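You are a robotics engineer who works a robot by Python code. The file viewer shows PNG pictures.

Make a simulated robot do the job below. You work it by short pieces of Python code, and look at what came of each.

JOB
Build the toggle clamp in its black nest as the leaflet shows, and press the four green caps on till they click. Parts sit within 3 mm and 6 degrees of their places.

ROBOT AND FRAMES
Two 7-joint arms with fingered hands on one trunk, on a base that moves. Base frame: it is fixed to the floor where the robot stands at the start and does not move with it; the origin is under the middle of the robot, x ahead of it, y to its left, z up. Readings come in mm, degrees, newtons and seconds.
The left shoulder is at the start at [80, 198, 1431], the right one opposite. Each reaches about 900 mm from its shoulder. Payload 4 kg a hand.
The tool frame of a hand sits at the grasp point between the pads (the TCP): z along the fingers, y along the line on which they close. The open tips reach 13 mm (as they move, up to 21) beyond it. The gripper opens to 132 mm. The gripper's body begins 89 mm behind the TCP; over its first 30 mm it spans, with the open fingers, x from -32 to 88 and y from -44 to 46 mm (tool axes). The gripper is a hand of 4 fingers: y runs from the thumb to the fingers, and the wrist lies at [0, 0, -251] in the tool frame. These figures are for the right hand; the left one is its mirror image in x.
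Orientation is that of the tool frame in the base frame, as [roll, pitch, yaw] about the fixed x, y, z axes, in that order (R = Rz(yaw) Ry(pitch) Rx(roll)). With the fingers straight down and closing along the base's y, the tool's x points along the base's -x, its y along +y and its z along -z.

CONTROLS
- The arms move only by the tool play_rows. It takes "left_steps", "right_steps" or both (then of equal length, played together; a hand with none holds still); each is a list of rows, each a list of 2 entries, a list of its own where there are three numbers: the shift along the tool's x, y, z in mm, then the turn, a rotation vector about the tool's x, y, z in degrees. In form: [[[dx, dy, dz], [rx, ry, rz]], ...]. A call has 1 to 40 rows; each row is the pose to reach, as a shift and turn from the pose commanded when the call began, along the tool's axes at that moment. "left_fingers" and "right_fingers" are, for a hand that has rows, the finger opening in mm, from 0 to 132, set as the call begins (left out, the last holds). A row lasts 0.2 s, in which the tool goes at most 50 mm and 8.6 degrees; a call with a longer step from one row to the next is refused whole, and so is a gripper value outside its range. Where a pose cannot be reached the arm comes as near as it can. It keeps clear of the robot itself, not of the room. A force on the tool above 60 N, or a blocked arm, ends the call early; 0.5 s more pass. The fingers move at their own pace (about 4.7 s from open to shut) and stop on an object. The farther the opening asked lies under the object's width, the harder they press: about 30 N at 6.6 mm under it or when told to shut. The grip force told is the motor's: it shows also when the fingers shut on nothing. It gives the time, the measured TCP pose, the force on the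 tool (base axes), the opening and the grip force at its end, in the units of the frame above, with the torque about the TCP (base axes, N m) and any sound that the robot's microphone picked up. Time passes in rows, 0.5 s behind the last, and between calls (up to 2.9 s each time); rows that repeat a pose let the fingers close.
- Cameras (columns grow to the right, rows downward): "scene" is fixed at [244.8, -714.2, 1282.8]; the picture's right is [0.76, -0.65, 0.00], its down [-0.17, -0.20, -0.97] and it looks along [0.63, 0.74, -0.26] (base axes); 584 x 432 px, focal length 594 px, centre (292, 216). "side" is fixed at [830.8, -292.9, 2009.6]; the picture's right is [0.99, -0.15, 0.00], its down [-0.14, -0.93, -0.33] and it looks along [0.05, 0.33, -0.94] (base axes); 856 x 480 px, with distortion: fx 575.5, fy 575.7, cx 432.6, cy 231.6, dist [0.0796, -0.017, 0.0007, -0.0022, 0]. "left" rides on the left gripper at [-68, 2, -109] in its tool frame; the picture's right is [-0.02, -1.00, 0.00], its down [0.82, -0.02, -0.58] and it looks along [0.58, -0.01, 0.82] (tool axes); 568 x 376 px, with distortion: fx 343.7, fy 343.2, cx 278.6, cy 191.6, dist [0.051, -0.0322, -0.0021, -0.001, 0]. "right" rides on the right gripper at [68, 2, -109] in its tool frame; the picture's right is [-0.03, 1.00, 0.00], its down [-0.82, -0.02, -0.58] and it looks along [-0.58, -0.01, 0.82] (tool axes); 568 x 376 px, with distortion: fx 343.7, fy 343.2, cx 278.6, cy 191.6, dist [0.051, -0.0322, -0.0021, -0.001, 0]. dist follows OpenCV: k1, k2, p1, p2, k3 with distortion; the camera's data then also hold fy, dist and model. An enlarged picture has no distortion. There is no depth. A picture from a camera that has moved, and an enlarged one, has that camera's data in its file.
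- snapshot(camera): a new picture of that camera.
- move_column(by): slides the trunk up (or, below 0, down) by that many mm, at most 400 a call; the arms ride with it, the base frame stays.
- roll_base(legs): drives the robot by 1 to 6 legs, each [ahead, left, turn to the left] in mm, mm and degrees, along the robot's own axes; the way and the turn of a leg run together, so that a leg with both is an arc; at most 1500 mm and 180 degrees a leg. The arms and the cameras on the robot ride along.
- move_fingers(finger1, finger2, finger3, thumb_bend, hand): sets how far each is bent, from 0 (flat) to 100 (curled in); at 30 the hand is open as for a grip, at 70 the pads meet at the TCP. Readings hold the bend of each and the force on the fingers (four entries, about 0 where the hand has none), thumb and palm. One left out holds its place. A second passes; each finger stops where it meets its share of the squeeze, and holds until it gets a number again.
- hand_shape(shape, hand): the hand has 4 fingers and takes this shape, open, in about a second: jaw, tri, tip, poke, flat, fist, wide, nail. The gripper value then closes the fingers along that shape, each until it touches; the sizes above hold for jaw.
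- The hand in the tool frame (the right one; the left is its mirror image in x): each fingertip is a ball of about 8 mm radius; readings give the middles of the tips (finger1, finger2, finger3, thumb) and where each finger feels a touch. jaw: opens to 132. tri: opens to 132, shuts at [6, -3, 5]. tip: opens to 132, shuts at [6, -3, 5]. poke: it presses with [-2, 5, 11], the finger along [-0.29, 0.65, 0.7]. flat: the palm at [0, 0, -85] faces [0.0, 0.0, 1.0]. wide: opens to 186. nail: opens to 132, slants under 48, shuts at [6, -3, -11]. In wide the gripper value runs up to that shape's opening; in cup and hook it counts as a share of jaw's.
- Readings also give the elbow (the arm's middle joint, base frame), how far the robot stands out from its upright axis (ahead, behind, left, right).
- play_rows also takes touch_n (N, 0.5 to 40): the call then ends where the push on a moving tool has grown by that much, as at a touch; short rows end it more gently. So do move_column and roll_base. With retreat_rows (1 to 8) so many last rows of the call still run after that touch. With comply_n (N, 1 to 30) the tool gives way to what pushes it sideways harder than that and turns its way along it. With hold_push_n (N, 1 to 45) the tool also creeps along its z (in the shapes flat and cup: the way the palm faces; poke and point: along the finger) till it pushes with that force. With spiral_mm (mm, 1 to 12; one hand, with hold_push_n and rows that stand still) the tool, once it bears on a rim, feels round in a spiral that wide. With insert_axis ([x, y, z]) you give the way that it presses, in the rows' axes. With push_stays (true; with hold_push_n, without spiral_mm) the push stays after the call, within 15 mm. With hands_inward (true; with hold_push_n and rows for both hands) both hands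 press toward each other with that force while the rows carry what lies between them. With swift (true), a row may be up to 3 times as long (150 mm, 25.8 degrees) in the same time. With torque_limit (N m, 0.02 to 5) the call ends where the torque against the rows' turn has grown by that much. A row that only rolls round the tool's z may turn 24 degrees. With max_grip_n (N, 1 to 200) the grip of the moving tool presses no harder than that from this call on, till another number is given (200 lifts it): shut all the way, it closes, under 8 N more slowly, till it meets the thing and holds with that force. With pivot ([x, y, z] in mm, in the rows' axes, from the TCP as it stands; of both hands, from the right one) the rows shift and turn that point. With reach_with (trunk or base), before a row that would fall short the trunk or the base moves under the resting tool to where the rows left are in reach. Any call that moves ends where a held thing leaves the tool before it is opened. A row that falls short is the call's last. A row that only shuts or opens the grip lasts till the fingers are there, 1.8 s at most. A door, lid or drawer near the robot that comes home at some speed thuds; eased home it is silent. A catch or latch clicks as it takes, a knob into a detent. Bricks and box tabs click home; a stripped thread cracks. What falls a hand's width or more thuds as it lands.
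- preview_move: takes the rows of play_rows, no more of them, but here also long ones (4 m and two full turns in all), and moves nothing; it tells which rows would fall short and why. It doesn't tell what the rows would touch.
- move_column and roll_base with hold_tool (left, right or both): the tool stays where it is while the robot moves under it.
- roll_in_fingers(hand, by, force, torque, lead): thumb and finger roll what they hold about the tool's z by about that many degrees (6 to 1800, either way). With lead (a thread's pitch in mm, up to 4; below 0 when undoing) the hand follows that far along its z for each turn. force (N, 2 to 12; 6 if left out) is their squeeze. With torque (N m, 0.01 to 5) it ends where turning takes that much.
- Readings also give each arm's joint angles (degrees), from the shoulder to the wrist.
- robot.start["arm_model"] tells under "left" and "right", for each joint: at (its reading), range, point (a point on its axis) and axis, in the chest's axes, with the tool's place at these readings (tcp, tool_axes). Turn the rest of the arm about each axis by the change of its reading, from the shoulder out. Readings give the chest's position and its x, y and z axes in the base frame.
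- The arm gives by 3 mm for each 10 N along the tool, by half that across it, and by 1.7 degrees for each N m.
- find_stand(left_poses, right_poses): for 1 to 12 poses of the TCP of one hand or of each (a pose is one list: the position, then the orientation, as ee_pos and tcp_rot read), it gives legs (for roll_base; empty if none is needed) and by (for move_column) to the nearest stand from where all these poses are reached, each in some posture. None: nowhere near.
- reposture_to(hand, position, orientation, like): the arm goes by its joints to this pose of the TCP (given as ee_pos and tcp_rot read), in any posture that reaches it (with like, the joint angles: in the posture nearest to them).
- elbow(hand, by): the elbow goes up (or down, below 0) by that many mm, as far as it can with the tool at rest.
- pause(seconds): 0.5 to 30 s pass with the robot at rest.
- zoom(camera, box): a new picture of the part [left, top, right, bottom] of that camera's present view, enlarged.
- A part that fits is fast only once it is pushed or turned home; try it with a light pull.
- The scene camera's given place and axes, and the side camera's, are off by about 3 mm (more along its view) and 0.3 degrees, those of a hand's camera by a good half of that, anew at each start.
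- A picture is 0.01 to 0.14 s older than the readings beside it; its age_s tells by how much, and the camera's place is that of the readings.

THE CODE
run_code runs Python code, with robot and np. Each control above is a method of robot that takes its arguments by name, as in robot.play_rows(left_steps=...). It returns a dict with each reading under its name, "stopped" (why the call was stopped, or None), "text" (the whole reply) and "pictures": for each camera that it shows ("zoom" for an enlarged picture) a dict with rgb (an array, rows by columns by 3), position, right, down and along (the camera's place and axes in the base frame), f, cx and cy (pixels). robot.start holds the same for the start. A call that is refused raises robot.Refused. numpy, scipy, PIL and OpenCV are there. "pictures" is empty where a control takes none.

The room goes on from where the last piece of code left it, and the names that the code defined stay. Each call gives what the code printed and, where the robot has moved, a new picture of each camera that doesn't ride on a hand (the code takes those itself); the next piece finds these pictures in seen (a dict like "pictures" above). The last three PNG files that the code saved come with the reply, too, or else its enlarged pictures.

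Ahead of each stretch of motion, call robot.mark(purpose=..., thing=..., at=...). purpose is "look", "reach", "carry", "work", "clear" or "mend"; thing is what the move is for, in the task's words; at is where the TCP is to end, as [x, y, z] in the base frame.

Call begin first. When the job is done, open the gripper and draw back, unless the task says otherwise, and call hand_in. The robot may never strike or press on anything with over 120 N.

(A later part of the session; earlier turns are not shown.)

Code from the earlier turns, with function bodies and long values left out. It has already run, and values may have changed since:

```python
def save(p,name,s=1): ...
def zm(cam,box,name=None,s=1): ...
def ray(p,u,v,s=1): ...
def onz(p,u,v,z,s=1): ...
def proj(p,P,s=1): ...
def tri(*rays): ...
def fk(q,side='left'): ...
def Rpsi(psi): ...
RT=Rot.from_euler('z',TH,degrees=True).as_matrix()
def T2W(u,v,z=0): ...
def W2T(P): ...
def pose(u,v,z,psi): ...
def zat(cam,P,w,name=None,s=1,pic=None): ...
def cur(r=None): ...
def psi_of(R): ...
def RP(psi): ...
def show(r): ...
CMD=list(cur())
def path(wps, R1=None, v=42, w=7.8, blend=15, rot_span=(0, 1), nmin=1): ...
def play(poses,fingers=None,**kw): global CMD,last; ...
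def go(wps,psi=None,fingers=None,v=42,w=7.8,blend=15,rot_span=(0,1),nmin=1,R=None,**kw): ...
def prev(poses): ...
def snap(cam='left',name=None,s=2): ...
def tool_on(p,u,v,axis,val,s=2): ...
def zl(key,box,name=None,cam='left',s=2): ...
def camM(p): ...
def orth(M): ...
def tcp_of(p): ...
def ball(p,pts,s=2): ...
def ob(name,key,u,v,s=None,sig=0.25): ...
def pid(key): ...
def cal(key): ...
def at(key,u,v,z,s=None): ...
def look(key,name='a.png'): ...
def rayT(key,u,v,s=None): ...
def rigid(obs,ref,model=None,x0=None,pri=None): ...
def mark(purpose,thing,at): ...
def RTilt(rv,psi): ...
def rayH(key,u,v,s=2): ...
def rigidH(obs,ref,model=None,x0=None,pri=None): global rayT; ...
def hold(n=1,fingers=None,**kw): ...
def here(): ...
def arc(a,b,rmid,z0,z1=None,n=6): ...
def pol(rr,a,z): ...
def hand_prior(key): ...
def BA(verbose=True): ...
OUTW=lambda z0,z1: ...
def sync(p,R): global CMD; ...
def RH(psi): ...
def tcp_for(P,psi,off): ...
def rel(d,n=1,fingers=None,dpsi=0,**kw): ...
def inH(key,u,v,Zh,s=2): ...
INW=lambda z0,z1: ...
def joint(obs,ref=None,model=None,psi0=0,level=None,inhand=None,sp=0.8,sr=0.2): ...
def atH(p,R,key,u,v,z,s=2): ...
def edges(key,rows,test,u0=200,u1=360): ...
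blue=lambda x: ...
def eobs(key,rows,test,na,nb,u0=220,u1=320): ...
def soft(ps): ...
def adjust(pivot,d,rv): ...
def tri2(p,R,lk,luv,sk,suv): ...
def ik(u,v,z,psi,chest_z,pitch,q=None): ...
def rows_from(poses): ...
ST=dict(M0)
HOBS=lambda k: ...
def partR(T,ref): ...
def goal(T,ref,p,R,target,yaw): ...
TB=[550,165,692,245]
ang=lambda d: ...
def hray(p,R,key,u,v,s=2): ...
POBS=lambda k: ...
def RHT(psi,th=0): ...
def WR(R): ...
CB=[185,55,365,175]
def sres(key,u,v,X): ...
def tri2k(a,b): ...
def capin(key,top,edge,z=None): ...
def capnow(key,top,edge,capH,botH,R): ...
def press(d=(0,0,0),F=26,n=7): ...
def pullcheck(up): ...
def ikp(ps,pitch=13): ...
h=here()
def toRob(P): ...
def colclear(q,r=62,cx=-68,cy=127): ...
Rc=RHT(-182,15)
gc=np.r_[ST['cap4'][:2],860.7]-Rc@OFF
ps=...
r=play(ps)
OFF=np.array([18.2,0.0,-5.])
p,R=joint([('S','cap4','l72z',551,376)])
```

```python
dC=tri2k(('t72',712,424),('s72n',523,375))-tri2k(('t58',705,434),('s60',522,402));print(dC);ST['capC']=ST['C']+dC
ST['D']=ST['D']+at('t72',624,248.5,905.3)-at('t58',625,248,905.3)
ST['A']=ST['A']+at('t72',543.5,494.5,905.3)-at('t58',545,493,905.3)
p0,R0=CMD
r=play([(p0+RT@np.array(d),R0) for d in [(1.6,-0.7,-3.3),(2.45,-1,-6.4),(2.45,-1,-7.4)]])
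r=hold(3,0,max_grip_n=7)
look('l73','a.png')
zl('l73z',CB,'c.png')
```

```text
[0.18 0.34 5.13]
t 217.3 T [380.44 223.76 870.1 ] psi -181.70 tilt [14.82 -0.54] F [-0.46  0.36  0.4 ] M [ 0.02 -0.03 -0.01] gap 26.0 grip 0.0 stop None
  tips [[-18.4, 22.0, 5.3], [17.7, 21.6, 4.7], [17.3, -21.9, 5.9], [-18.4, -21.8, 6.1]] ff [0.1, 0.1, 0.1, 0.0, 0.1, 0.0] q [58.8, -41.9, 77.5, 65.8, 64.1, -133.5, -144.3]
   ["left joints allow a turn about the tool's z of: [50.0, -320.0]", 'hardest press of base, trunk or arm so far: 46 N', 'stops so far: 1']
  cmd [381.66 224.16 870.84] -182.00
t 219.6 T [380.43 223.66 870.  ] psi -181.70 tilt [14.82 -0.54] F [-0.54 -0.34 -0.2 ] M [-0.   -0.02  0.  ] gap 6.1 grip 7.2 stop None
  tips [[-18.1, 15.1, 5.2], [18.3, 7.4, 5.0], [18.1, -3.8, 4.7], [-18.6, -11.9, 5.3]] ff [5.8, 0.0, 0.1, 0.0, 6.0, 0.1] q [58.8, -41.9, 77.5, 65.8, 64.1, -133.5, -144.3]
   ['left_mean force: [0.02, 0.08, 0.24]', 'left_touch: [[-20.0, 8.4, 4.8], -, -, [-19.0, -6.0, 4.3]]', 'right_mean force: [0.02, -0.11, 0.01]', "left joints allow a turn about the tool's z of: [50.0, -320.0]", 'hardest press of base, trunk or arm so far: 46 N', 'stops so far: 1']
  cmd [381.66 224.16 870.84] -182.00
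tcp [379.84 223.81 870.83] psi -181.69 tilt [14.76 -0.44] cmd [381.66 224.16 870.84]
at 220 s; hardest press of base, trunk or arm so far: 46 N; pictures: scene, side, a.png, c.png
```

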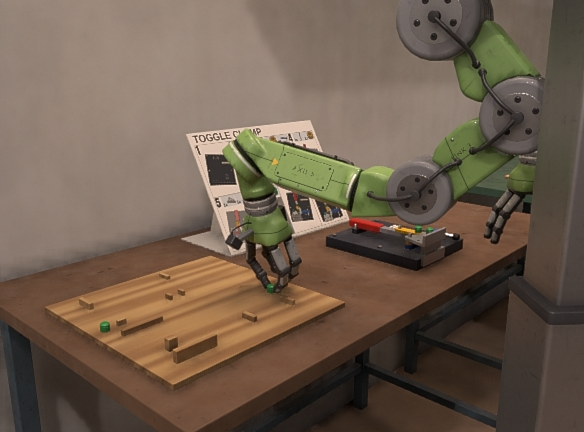

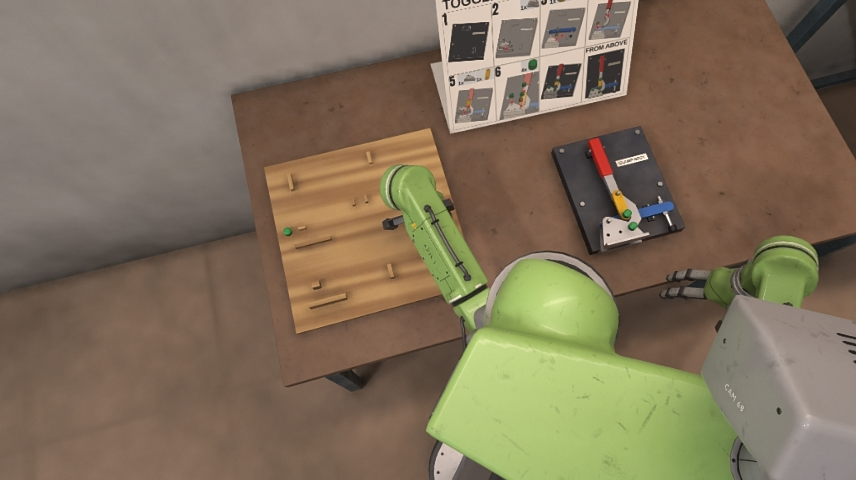

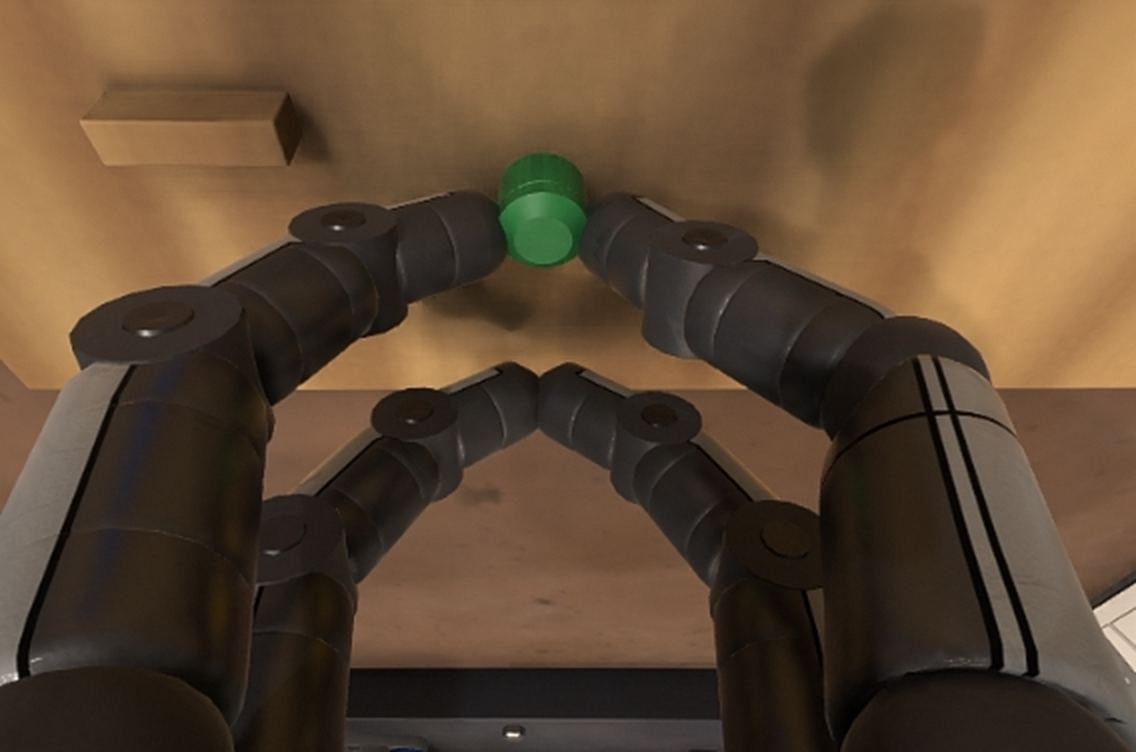

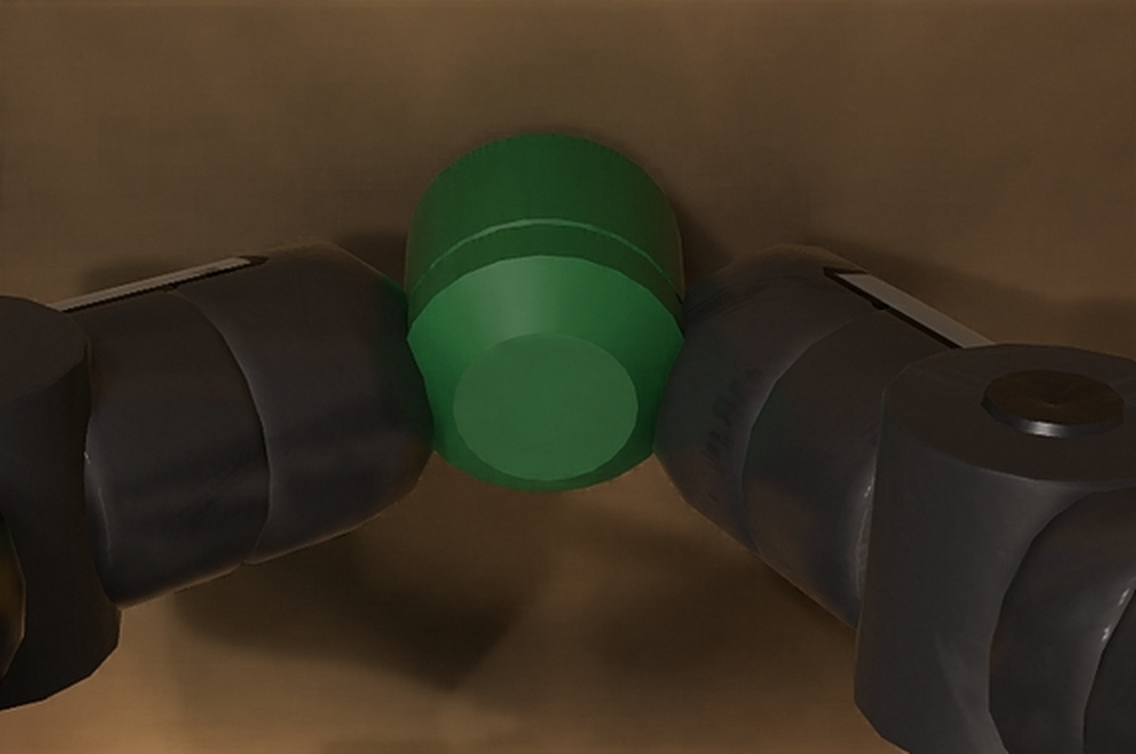

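```python
p,R,capH,botH=capin('l73',(546,406),(545,134),870.2)
sync(p,R);h=here()
Rn=RH(-90+181.7)@R;gD=ST['D']-Rn@botH;print(gD)
mark('carry','green cap',gD-[0,0,9])
ps=soft(path([h+[0,4,24],pol(390,90,906),pol(438,76,928),pol(470,58,946),pol(470,46,950),gD+[0,1,22],gD+[0,1,5.5]],WR(Rn),v=38,blend=12,rot_span=(0.15,0.9)))
cl=[round(colclear(x)) for x in ikp(ps,11)];print(cl)
if min(cl)>8:
    r=play(ps,max_grip_n=9)
    look('l74','a.png')
    zl('s74',[375,195,472,267],'b.png',cam='scene')
    zl('l74z',CB,'c.png')
```

```text
top [362.52 223.18 863.15] bot [362.67 222.77 848.5 ] inhand [18.81  1.08 -2.27] [ 22.44   1.46 -16.46]
[746.38 210.11 927.08]
[11, 11, 18, 17, 10, 12, 17, 15, 13, 15, 20, 21, 21, 32, 42, 48, 48, 50, 50]
t 223.6 T [746.75 209.66 933.  ] psi -90.40 tilt [ 0.   14.73] F [-0.29  0.94 -0.2 ] M [0.01 0.03 0.01] gap 5.5 grip 9.1 stop None
  tips [[-18.1, 15.1, 5.2], [18.3, 7.4, 5.0], [18.1, -3.8, 4.7], [-18.6, -11.9, 5.3]] ff [7.5, 0.0, 0.0, 0.0, 7.5, 0.1] q [-13.0, -21.2, 89.7, 34.1, 25.9, -115.4, 2.6]
   ['left_touch: [[-20.6, 9.1, 4.5], -, -, [-18.4, -5.9, 4.9]]', "left joints allow a turn about the tool's z of: [180.0, -170.0]", 'hardest press of base, trunk or arm so far: 46 N', 'stops so far: 1']
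  cmd [746.38 211.11 932.58] -89.99
tcp [746.65 210.51 933.46] psi -90.19 tilt [ 0.02 14.78] cmd [746.38 211.11 932.58]
at 224 s; hardest press of base, trunk or arm so far: 46 N; pictures: scene, side, a.png, b.png, c.png
```

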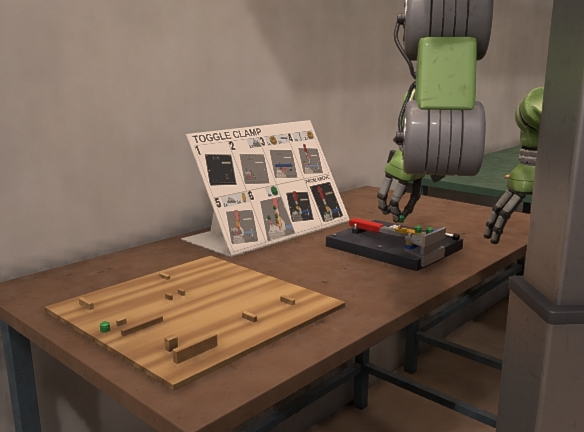

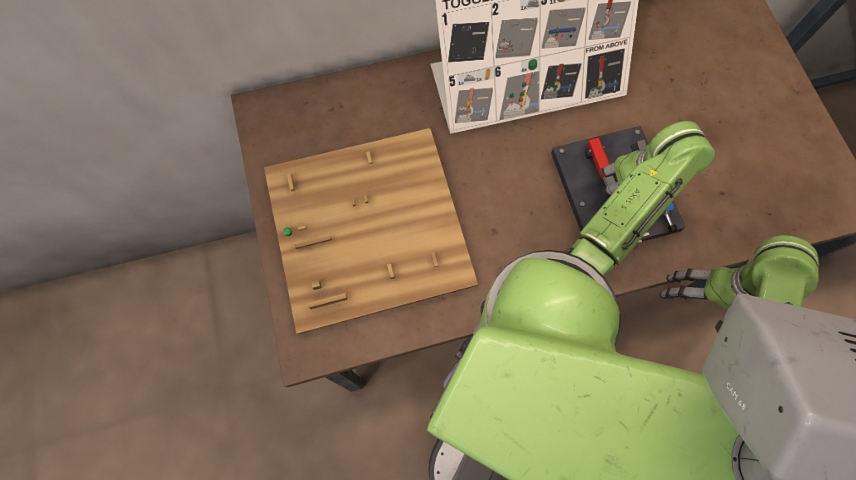

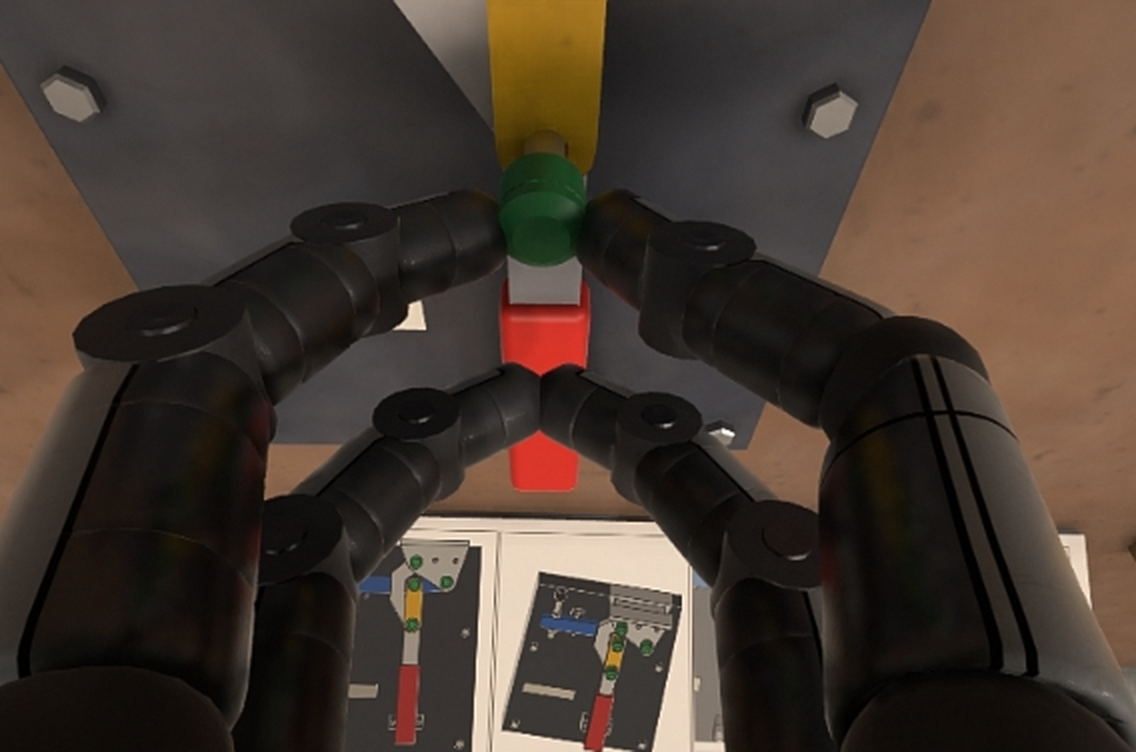

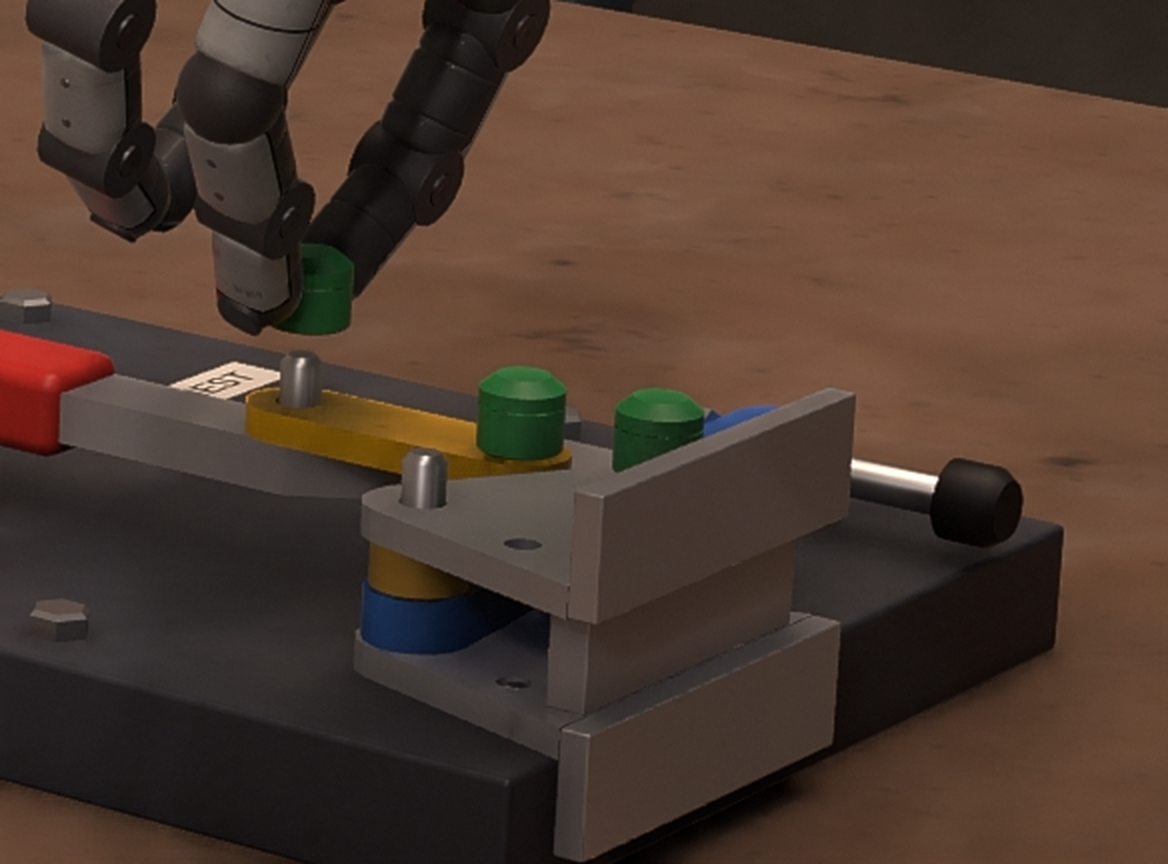

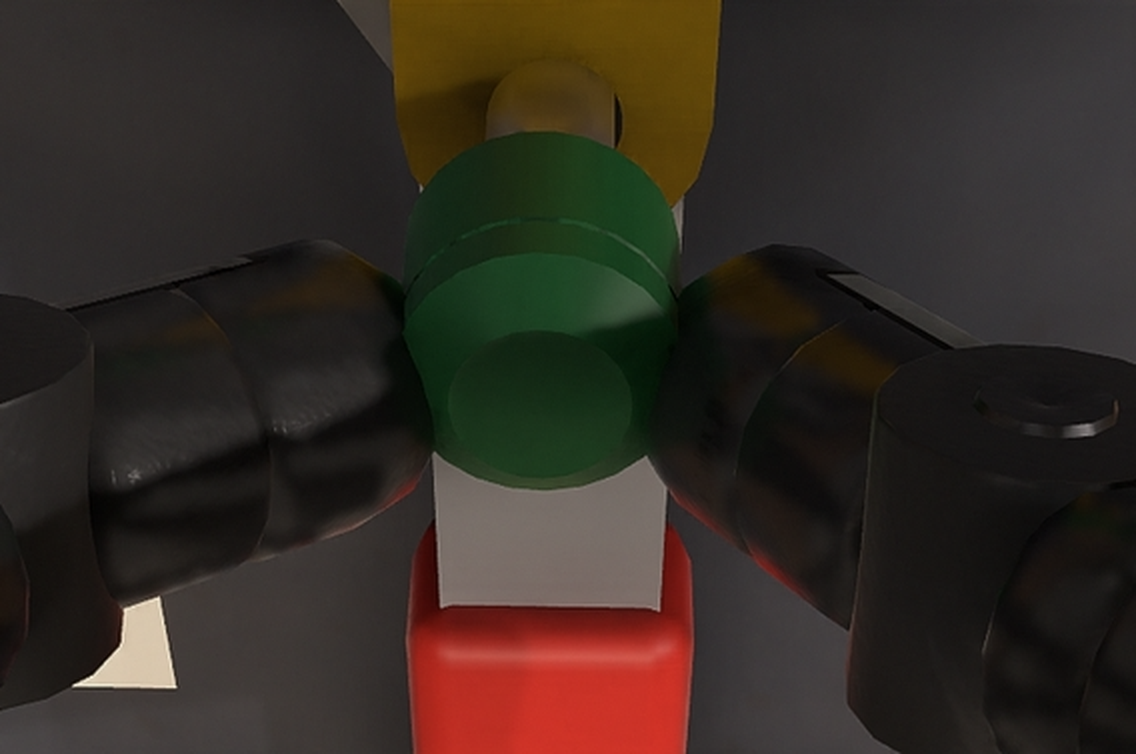

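```python
p,R=joint([('S','boltR','l74',70,99),('S','boltL','l74',832,116),('V','D','l74z',551,115),('S',tuple(np.r_[ST['D'][0],ST['D'][1]-4,895.7]),'l74z',552,58)])
tH,bH=capnow('l74',(541,404),(545,132),capH,botH,R)
print('bot',p+R@bH-ST['D'],'top',p+R@tH-ST['D'])
print(sres('s74',351,315,p+R@bH),sres('s74',301,356,ST['D']))
c,d=rayT('s74',310,335);X=p+R@bH-8*np.r_[d[:2]/np.linalg.norm(d[:2]),0];print(c+d*((X-c)@d)-X)
print('ref capC edge',sres('s74',565,440,ST['capC']),sres('s74',477,440,ST['capC']))
```

```text
hand [746.65 209.5  932.86] d [-0.05 -0.58 -0.37  0.31 -0.08 -0.06] cmd [746.38 211.11 932.58] res/sig [1.5, 2.5, 0.3, 2.1]
bot [ 0.14 -0.64  5.66] top [ 0.02 -0.85 20.31]
(8.121376873980479, array([ 0.53, -0.85,  0.  ])) (-0.20301300895539762, array([ 0.53, -0.85,  0.  ]))
[ 0.5  -0.48  0.6 ]
ref capC edge (8.357646171199093, array([ 0.5 , -0.87,  0.  ])) (-7.632617725507763, array([ 0.51, -0.86,  0.  ]))
at 224 s; hardest press of base, trunk or arm so far: 46 N; pictures: none, as the robot has not moved
```

```python
p0,R0=CMD
ds=[(-0.15,0.8,z) for z in (-2.6,-5,-7.2,-9.4,-11.6,-13.6,-15.2)]
r=play([(p0+RT@np.array(d),R0) for d in ds],touch_n=2.5)
look('l75','a.png')
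zl('s75',[375,195,472,267],'b.png',cam='scene')
zl('l75z',CB,'c.png')
```

```text
t 225.3 T [747.6  210.97 918.5 ] psi -90.40 tilt [ 0.1  14.73] F [-0.14  1.43  2.9 ] M [-0.03 -0.03 -0.01] gap 5.5 grip 8.6 stop None
  tips [[-18.1, 15.1, 5.2], [18.3, 7.4, 5.0], [18.1, -3.8, 4.7], [-18.6, -11.9, 5.3]] ff [7.6, 0.0, 0.0, 0.0, 7.9, 0.0] q [-12.8, -21.0, 87.7, 34.3, 24.7, -112.9, 1.5]
   ['left_touch: [[-19.9, 8.6, 3.4], -, -, [-19.0, -6.2, 5.3]]', "left joints allow a turn about the tool's z of: [180.0, -170.0]", 'hardest press of base, trunk or arm so far: 46 N', 'stops so far: 1']
  cmd [746.23 211.91 917.38] -89.99
tcp [746.59 211.45 918.55] psi -90.17 tilt [ 0.15 14.72] cmd [746.23 211.91 917.38]
at 225 s; hardest press of base, trunk or arm so far: 46 N; pictures: scene, side, a.png, b.png, c.png
```

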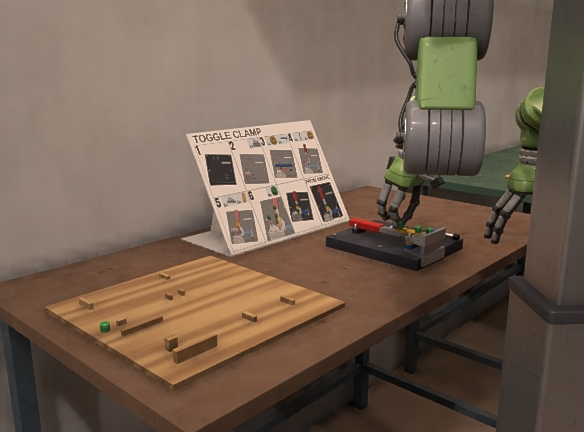

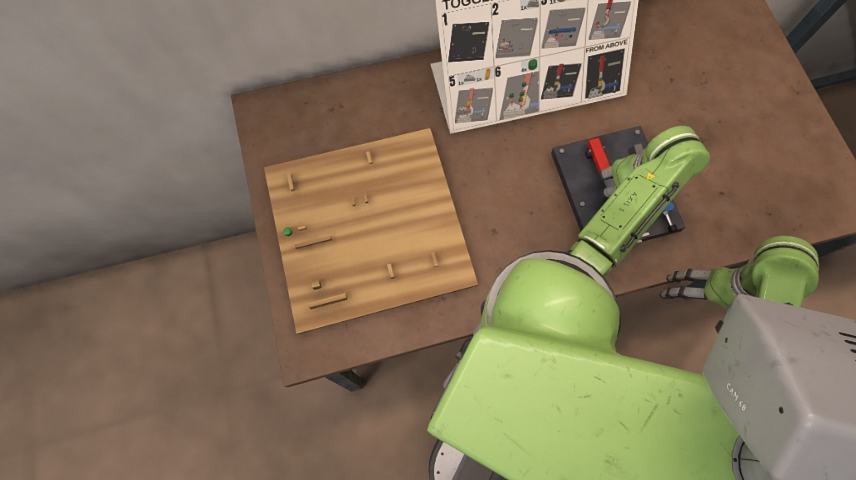

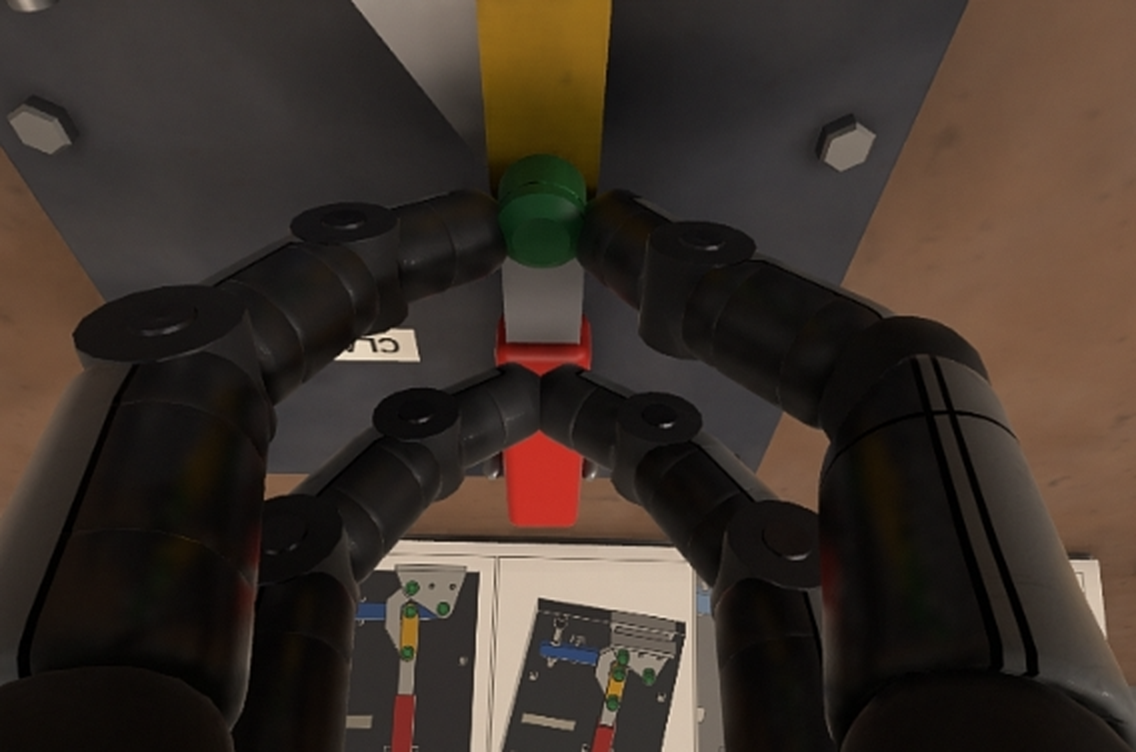

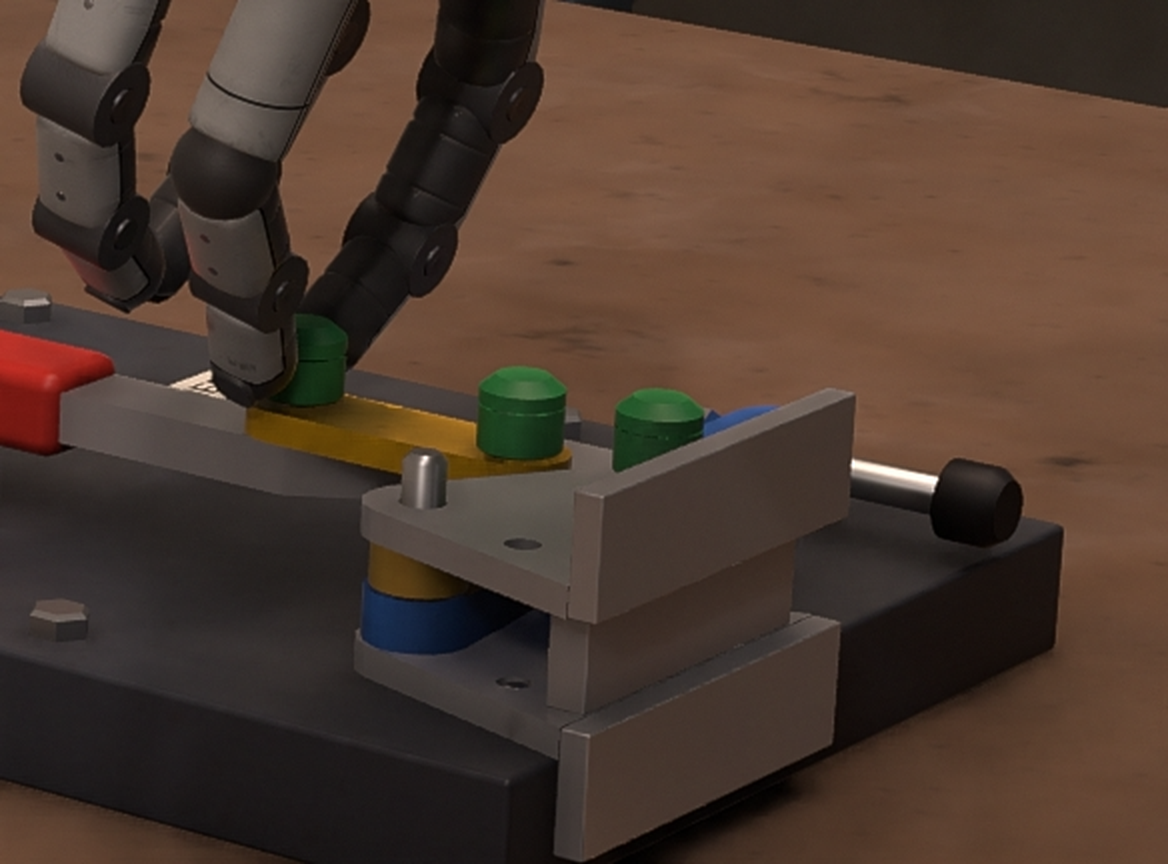

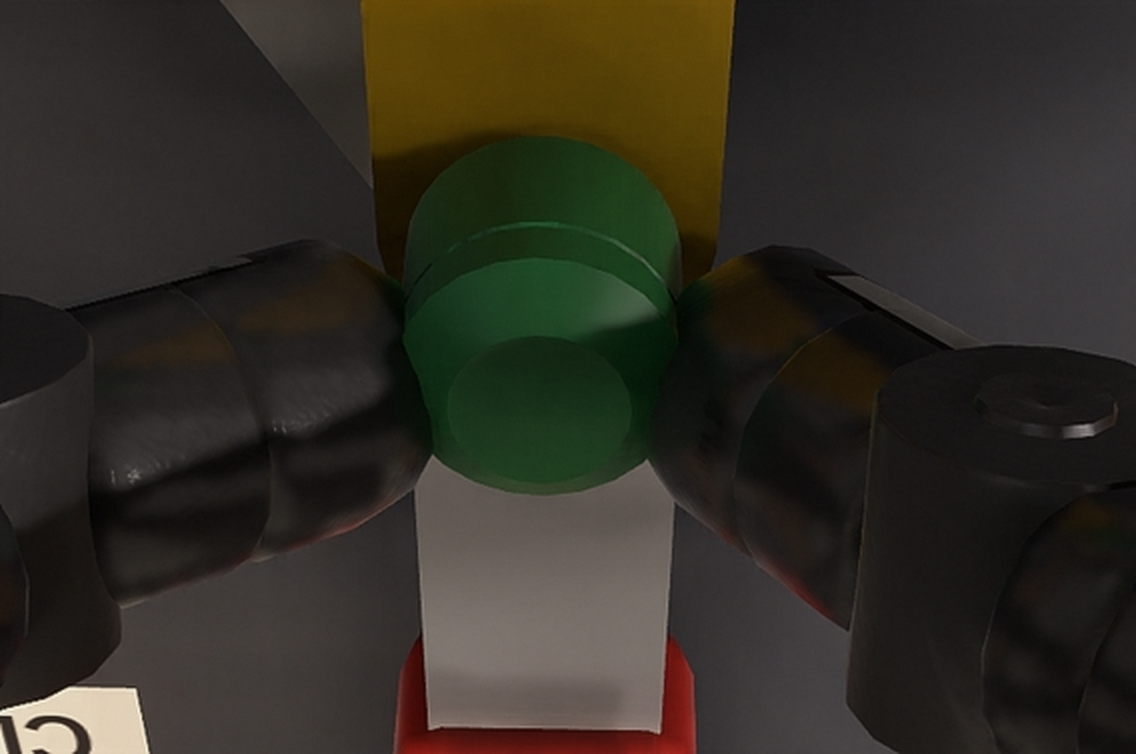

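```python
mark('work','green cap',gD-[0,0,12])
r=press((0,0.3,0))
look('l76','a.png')
zl('s76',[375,195,472,267],'b.png',cam='scene')
zl('l76z',CB,'c.png')
```

```text
t 226.9 T [747.8  213.57 911.8 ] psi -90.10 tilt [ 0.83 14.73] F [-1.91  5.25 25.4 ] M [-0.39 -0.09 -0.05] gap 7.0 grip 21.7 stop None
  tips [[-18.5, 11.9, 2.8], [17.7, 5.9, 4.2], [17.8, -2.8, 4.2], [-17.2, -10.1, 4.1]] ff [29.8, 0.0, 0.0, 0.1, 29.7, 0.0] q [-12.4, -20.2, 86.1, 34.3, 24.1, -110.8, 0.5]
   ['left_mean force: [-1.39, 4.36, 18.92]', 'left_touch: [[-20.7, 9.0, 5.8], -, -, [-19.0, -6.0, 3.6]]', 'right_mean force: [-0.06, 0.05, 0.09]', "left joints allow a turn about the tool's z of: [180.0, -170.0]", 'hardest press of base, trunk or arm so far: 46 N', 'stops so far: 1']
  cmd [747.8  213.57 911.8 ] -90.10
tcp [747.78 212.74 911.95] psi -89.99 tilt [ 0.75 14.72] cmd [747.8  213.57 911.8 ]
at 227 s; hardest press of base, trunk or arm so far: 46 N; pictures: scene, side, a.png, b.png, c.png
```

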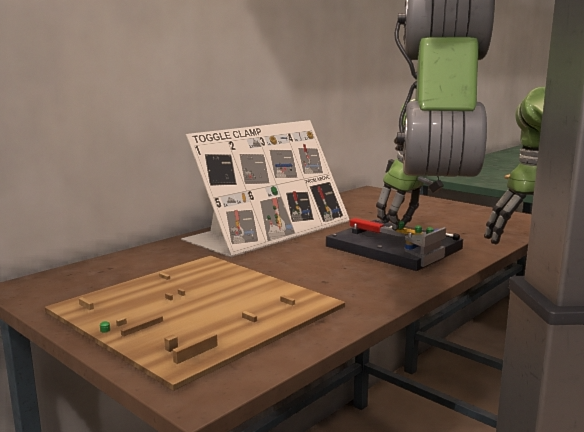

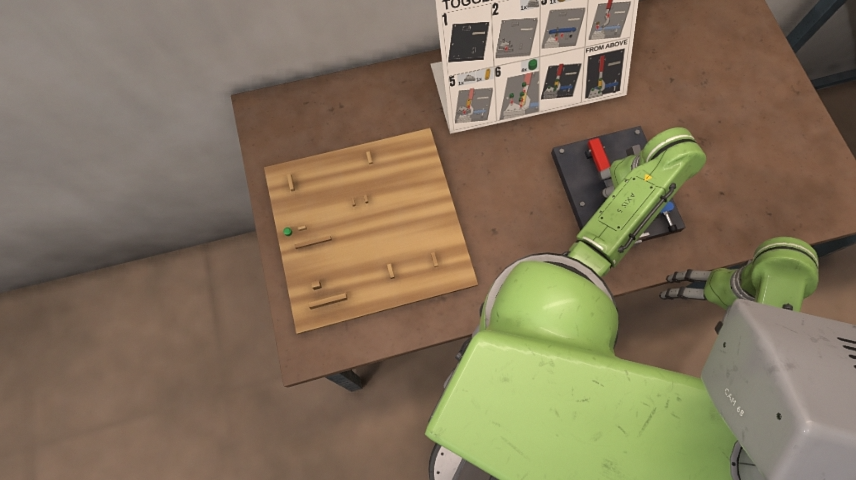

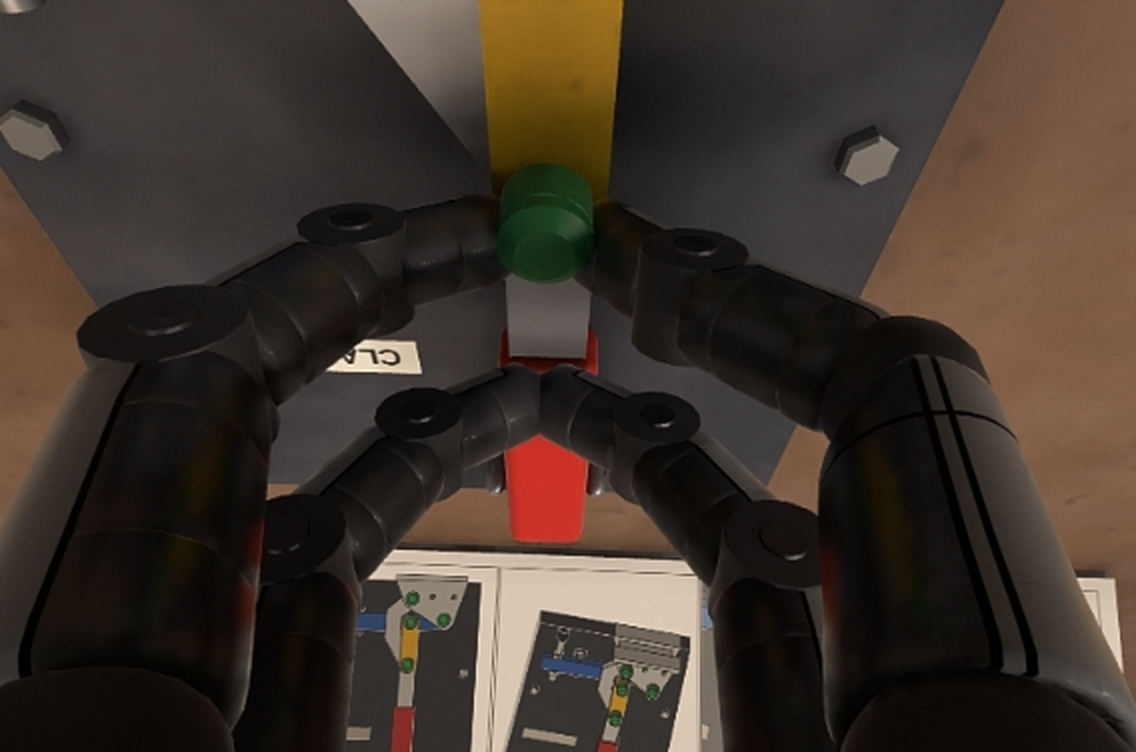

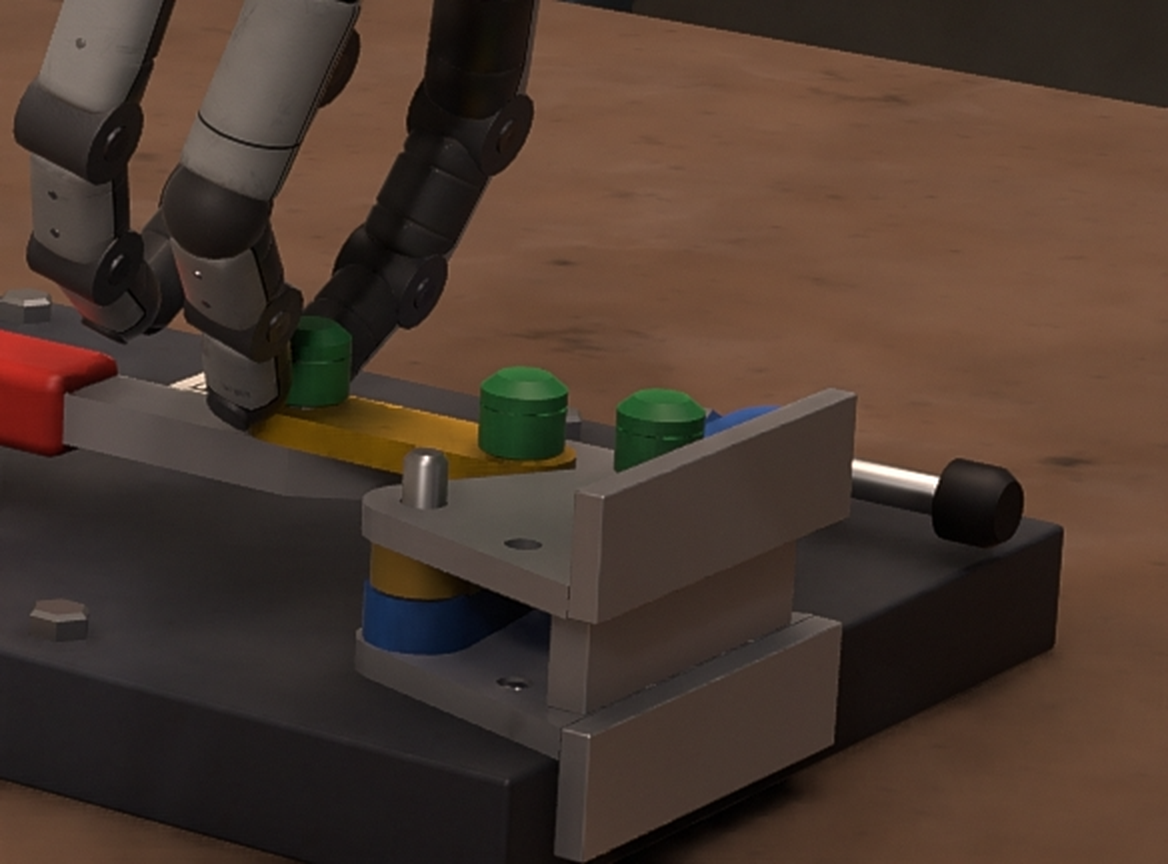

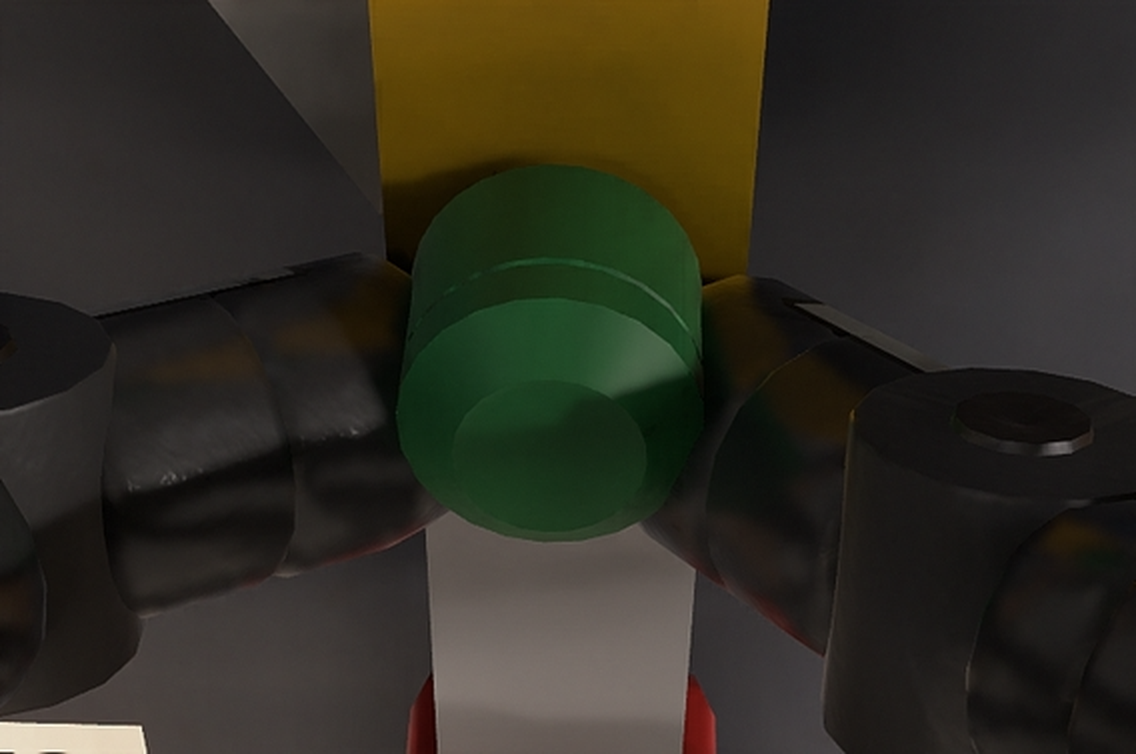

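```python
p0,R0=CMD
r=play([(p0+np.array([0,0,d]),R0) for d in (5,12,17)],22,max_grip_n=200)
look('l77','a.png')
zl('s77',[375,195,472,267],'b.png',cam='scene')
zl('l77z',CB,'c.png')
```

```text
t 228.0 T [746.43 211.31 914.8 ] psi -90.40 tilt [ 0.1  14.64] F [-0.21  0.83 -0.2 ] M [ 0.02 -0.   -0.04] gap 24.0 grip 0.1 stop None
  tips [[-18.0, 20.9, 3.6], [17.9, 15.0, 4.7], [18.5, -15.4, 5.1], [-17.4, -19.3, 5.5]] ff [0.0, 0.0, 0.0, 0.0, 0.0, 0.1] q [-12.7, -21.1, 87.4, 34.3, 24.5, -112.3, 1.2]
   ["left joints allow a turn about the tool's z of: [180.0, -170.0]", 'hardest press of base, trunk or arm so far: 46 N', 'stops so far: 1']
  cmd [747.8  213.57 928.8 ] -90.10
tcp [746.43 210.16 916.06] psi -90.24 tilt [ 0.06 14.78] cmd [747.8  213.57 928.8 ]
at 228 s; hardest press of base, trunk or arm so far: 46 N; pictures: scene, side, a.png, b.png, c.png
```

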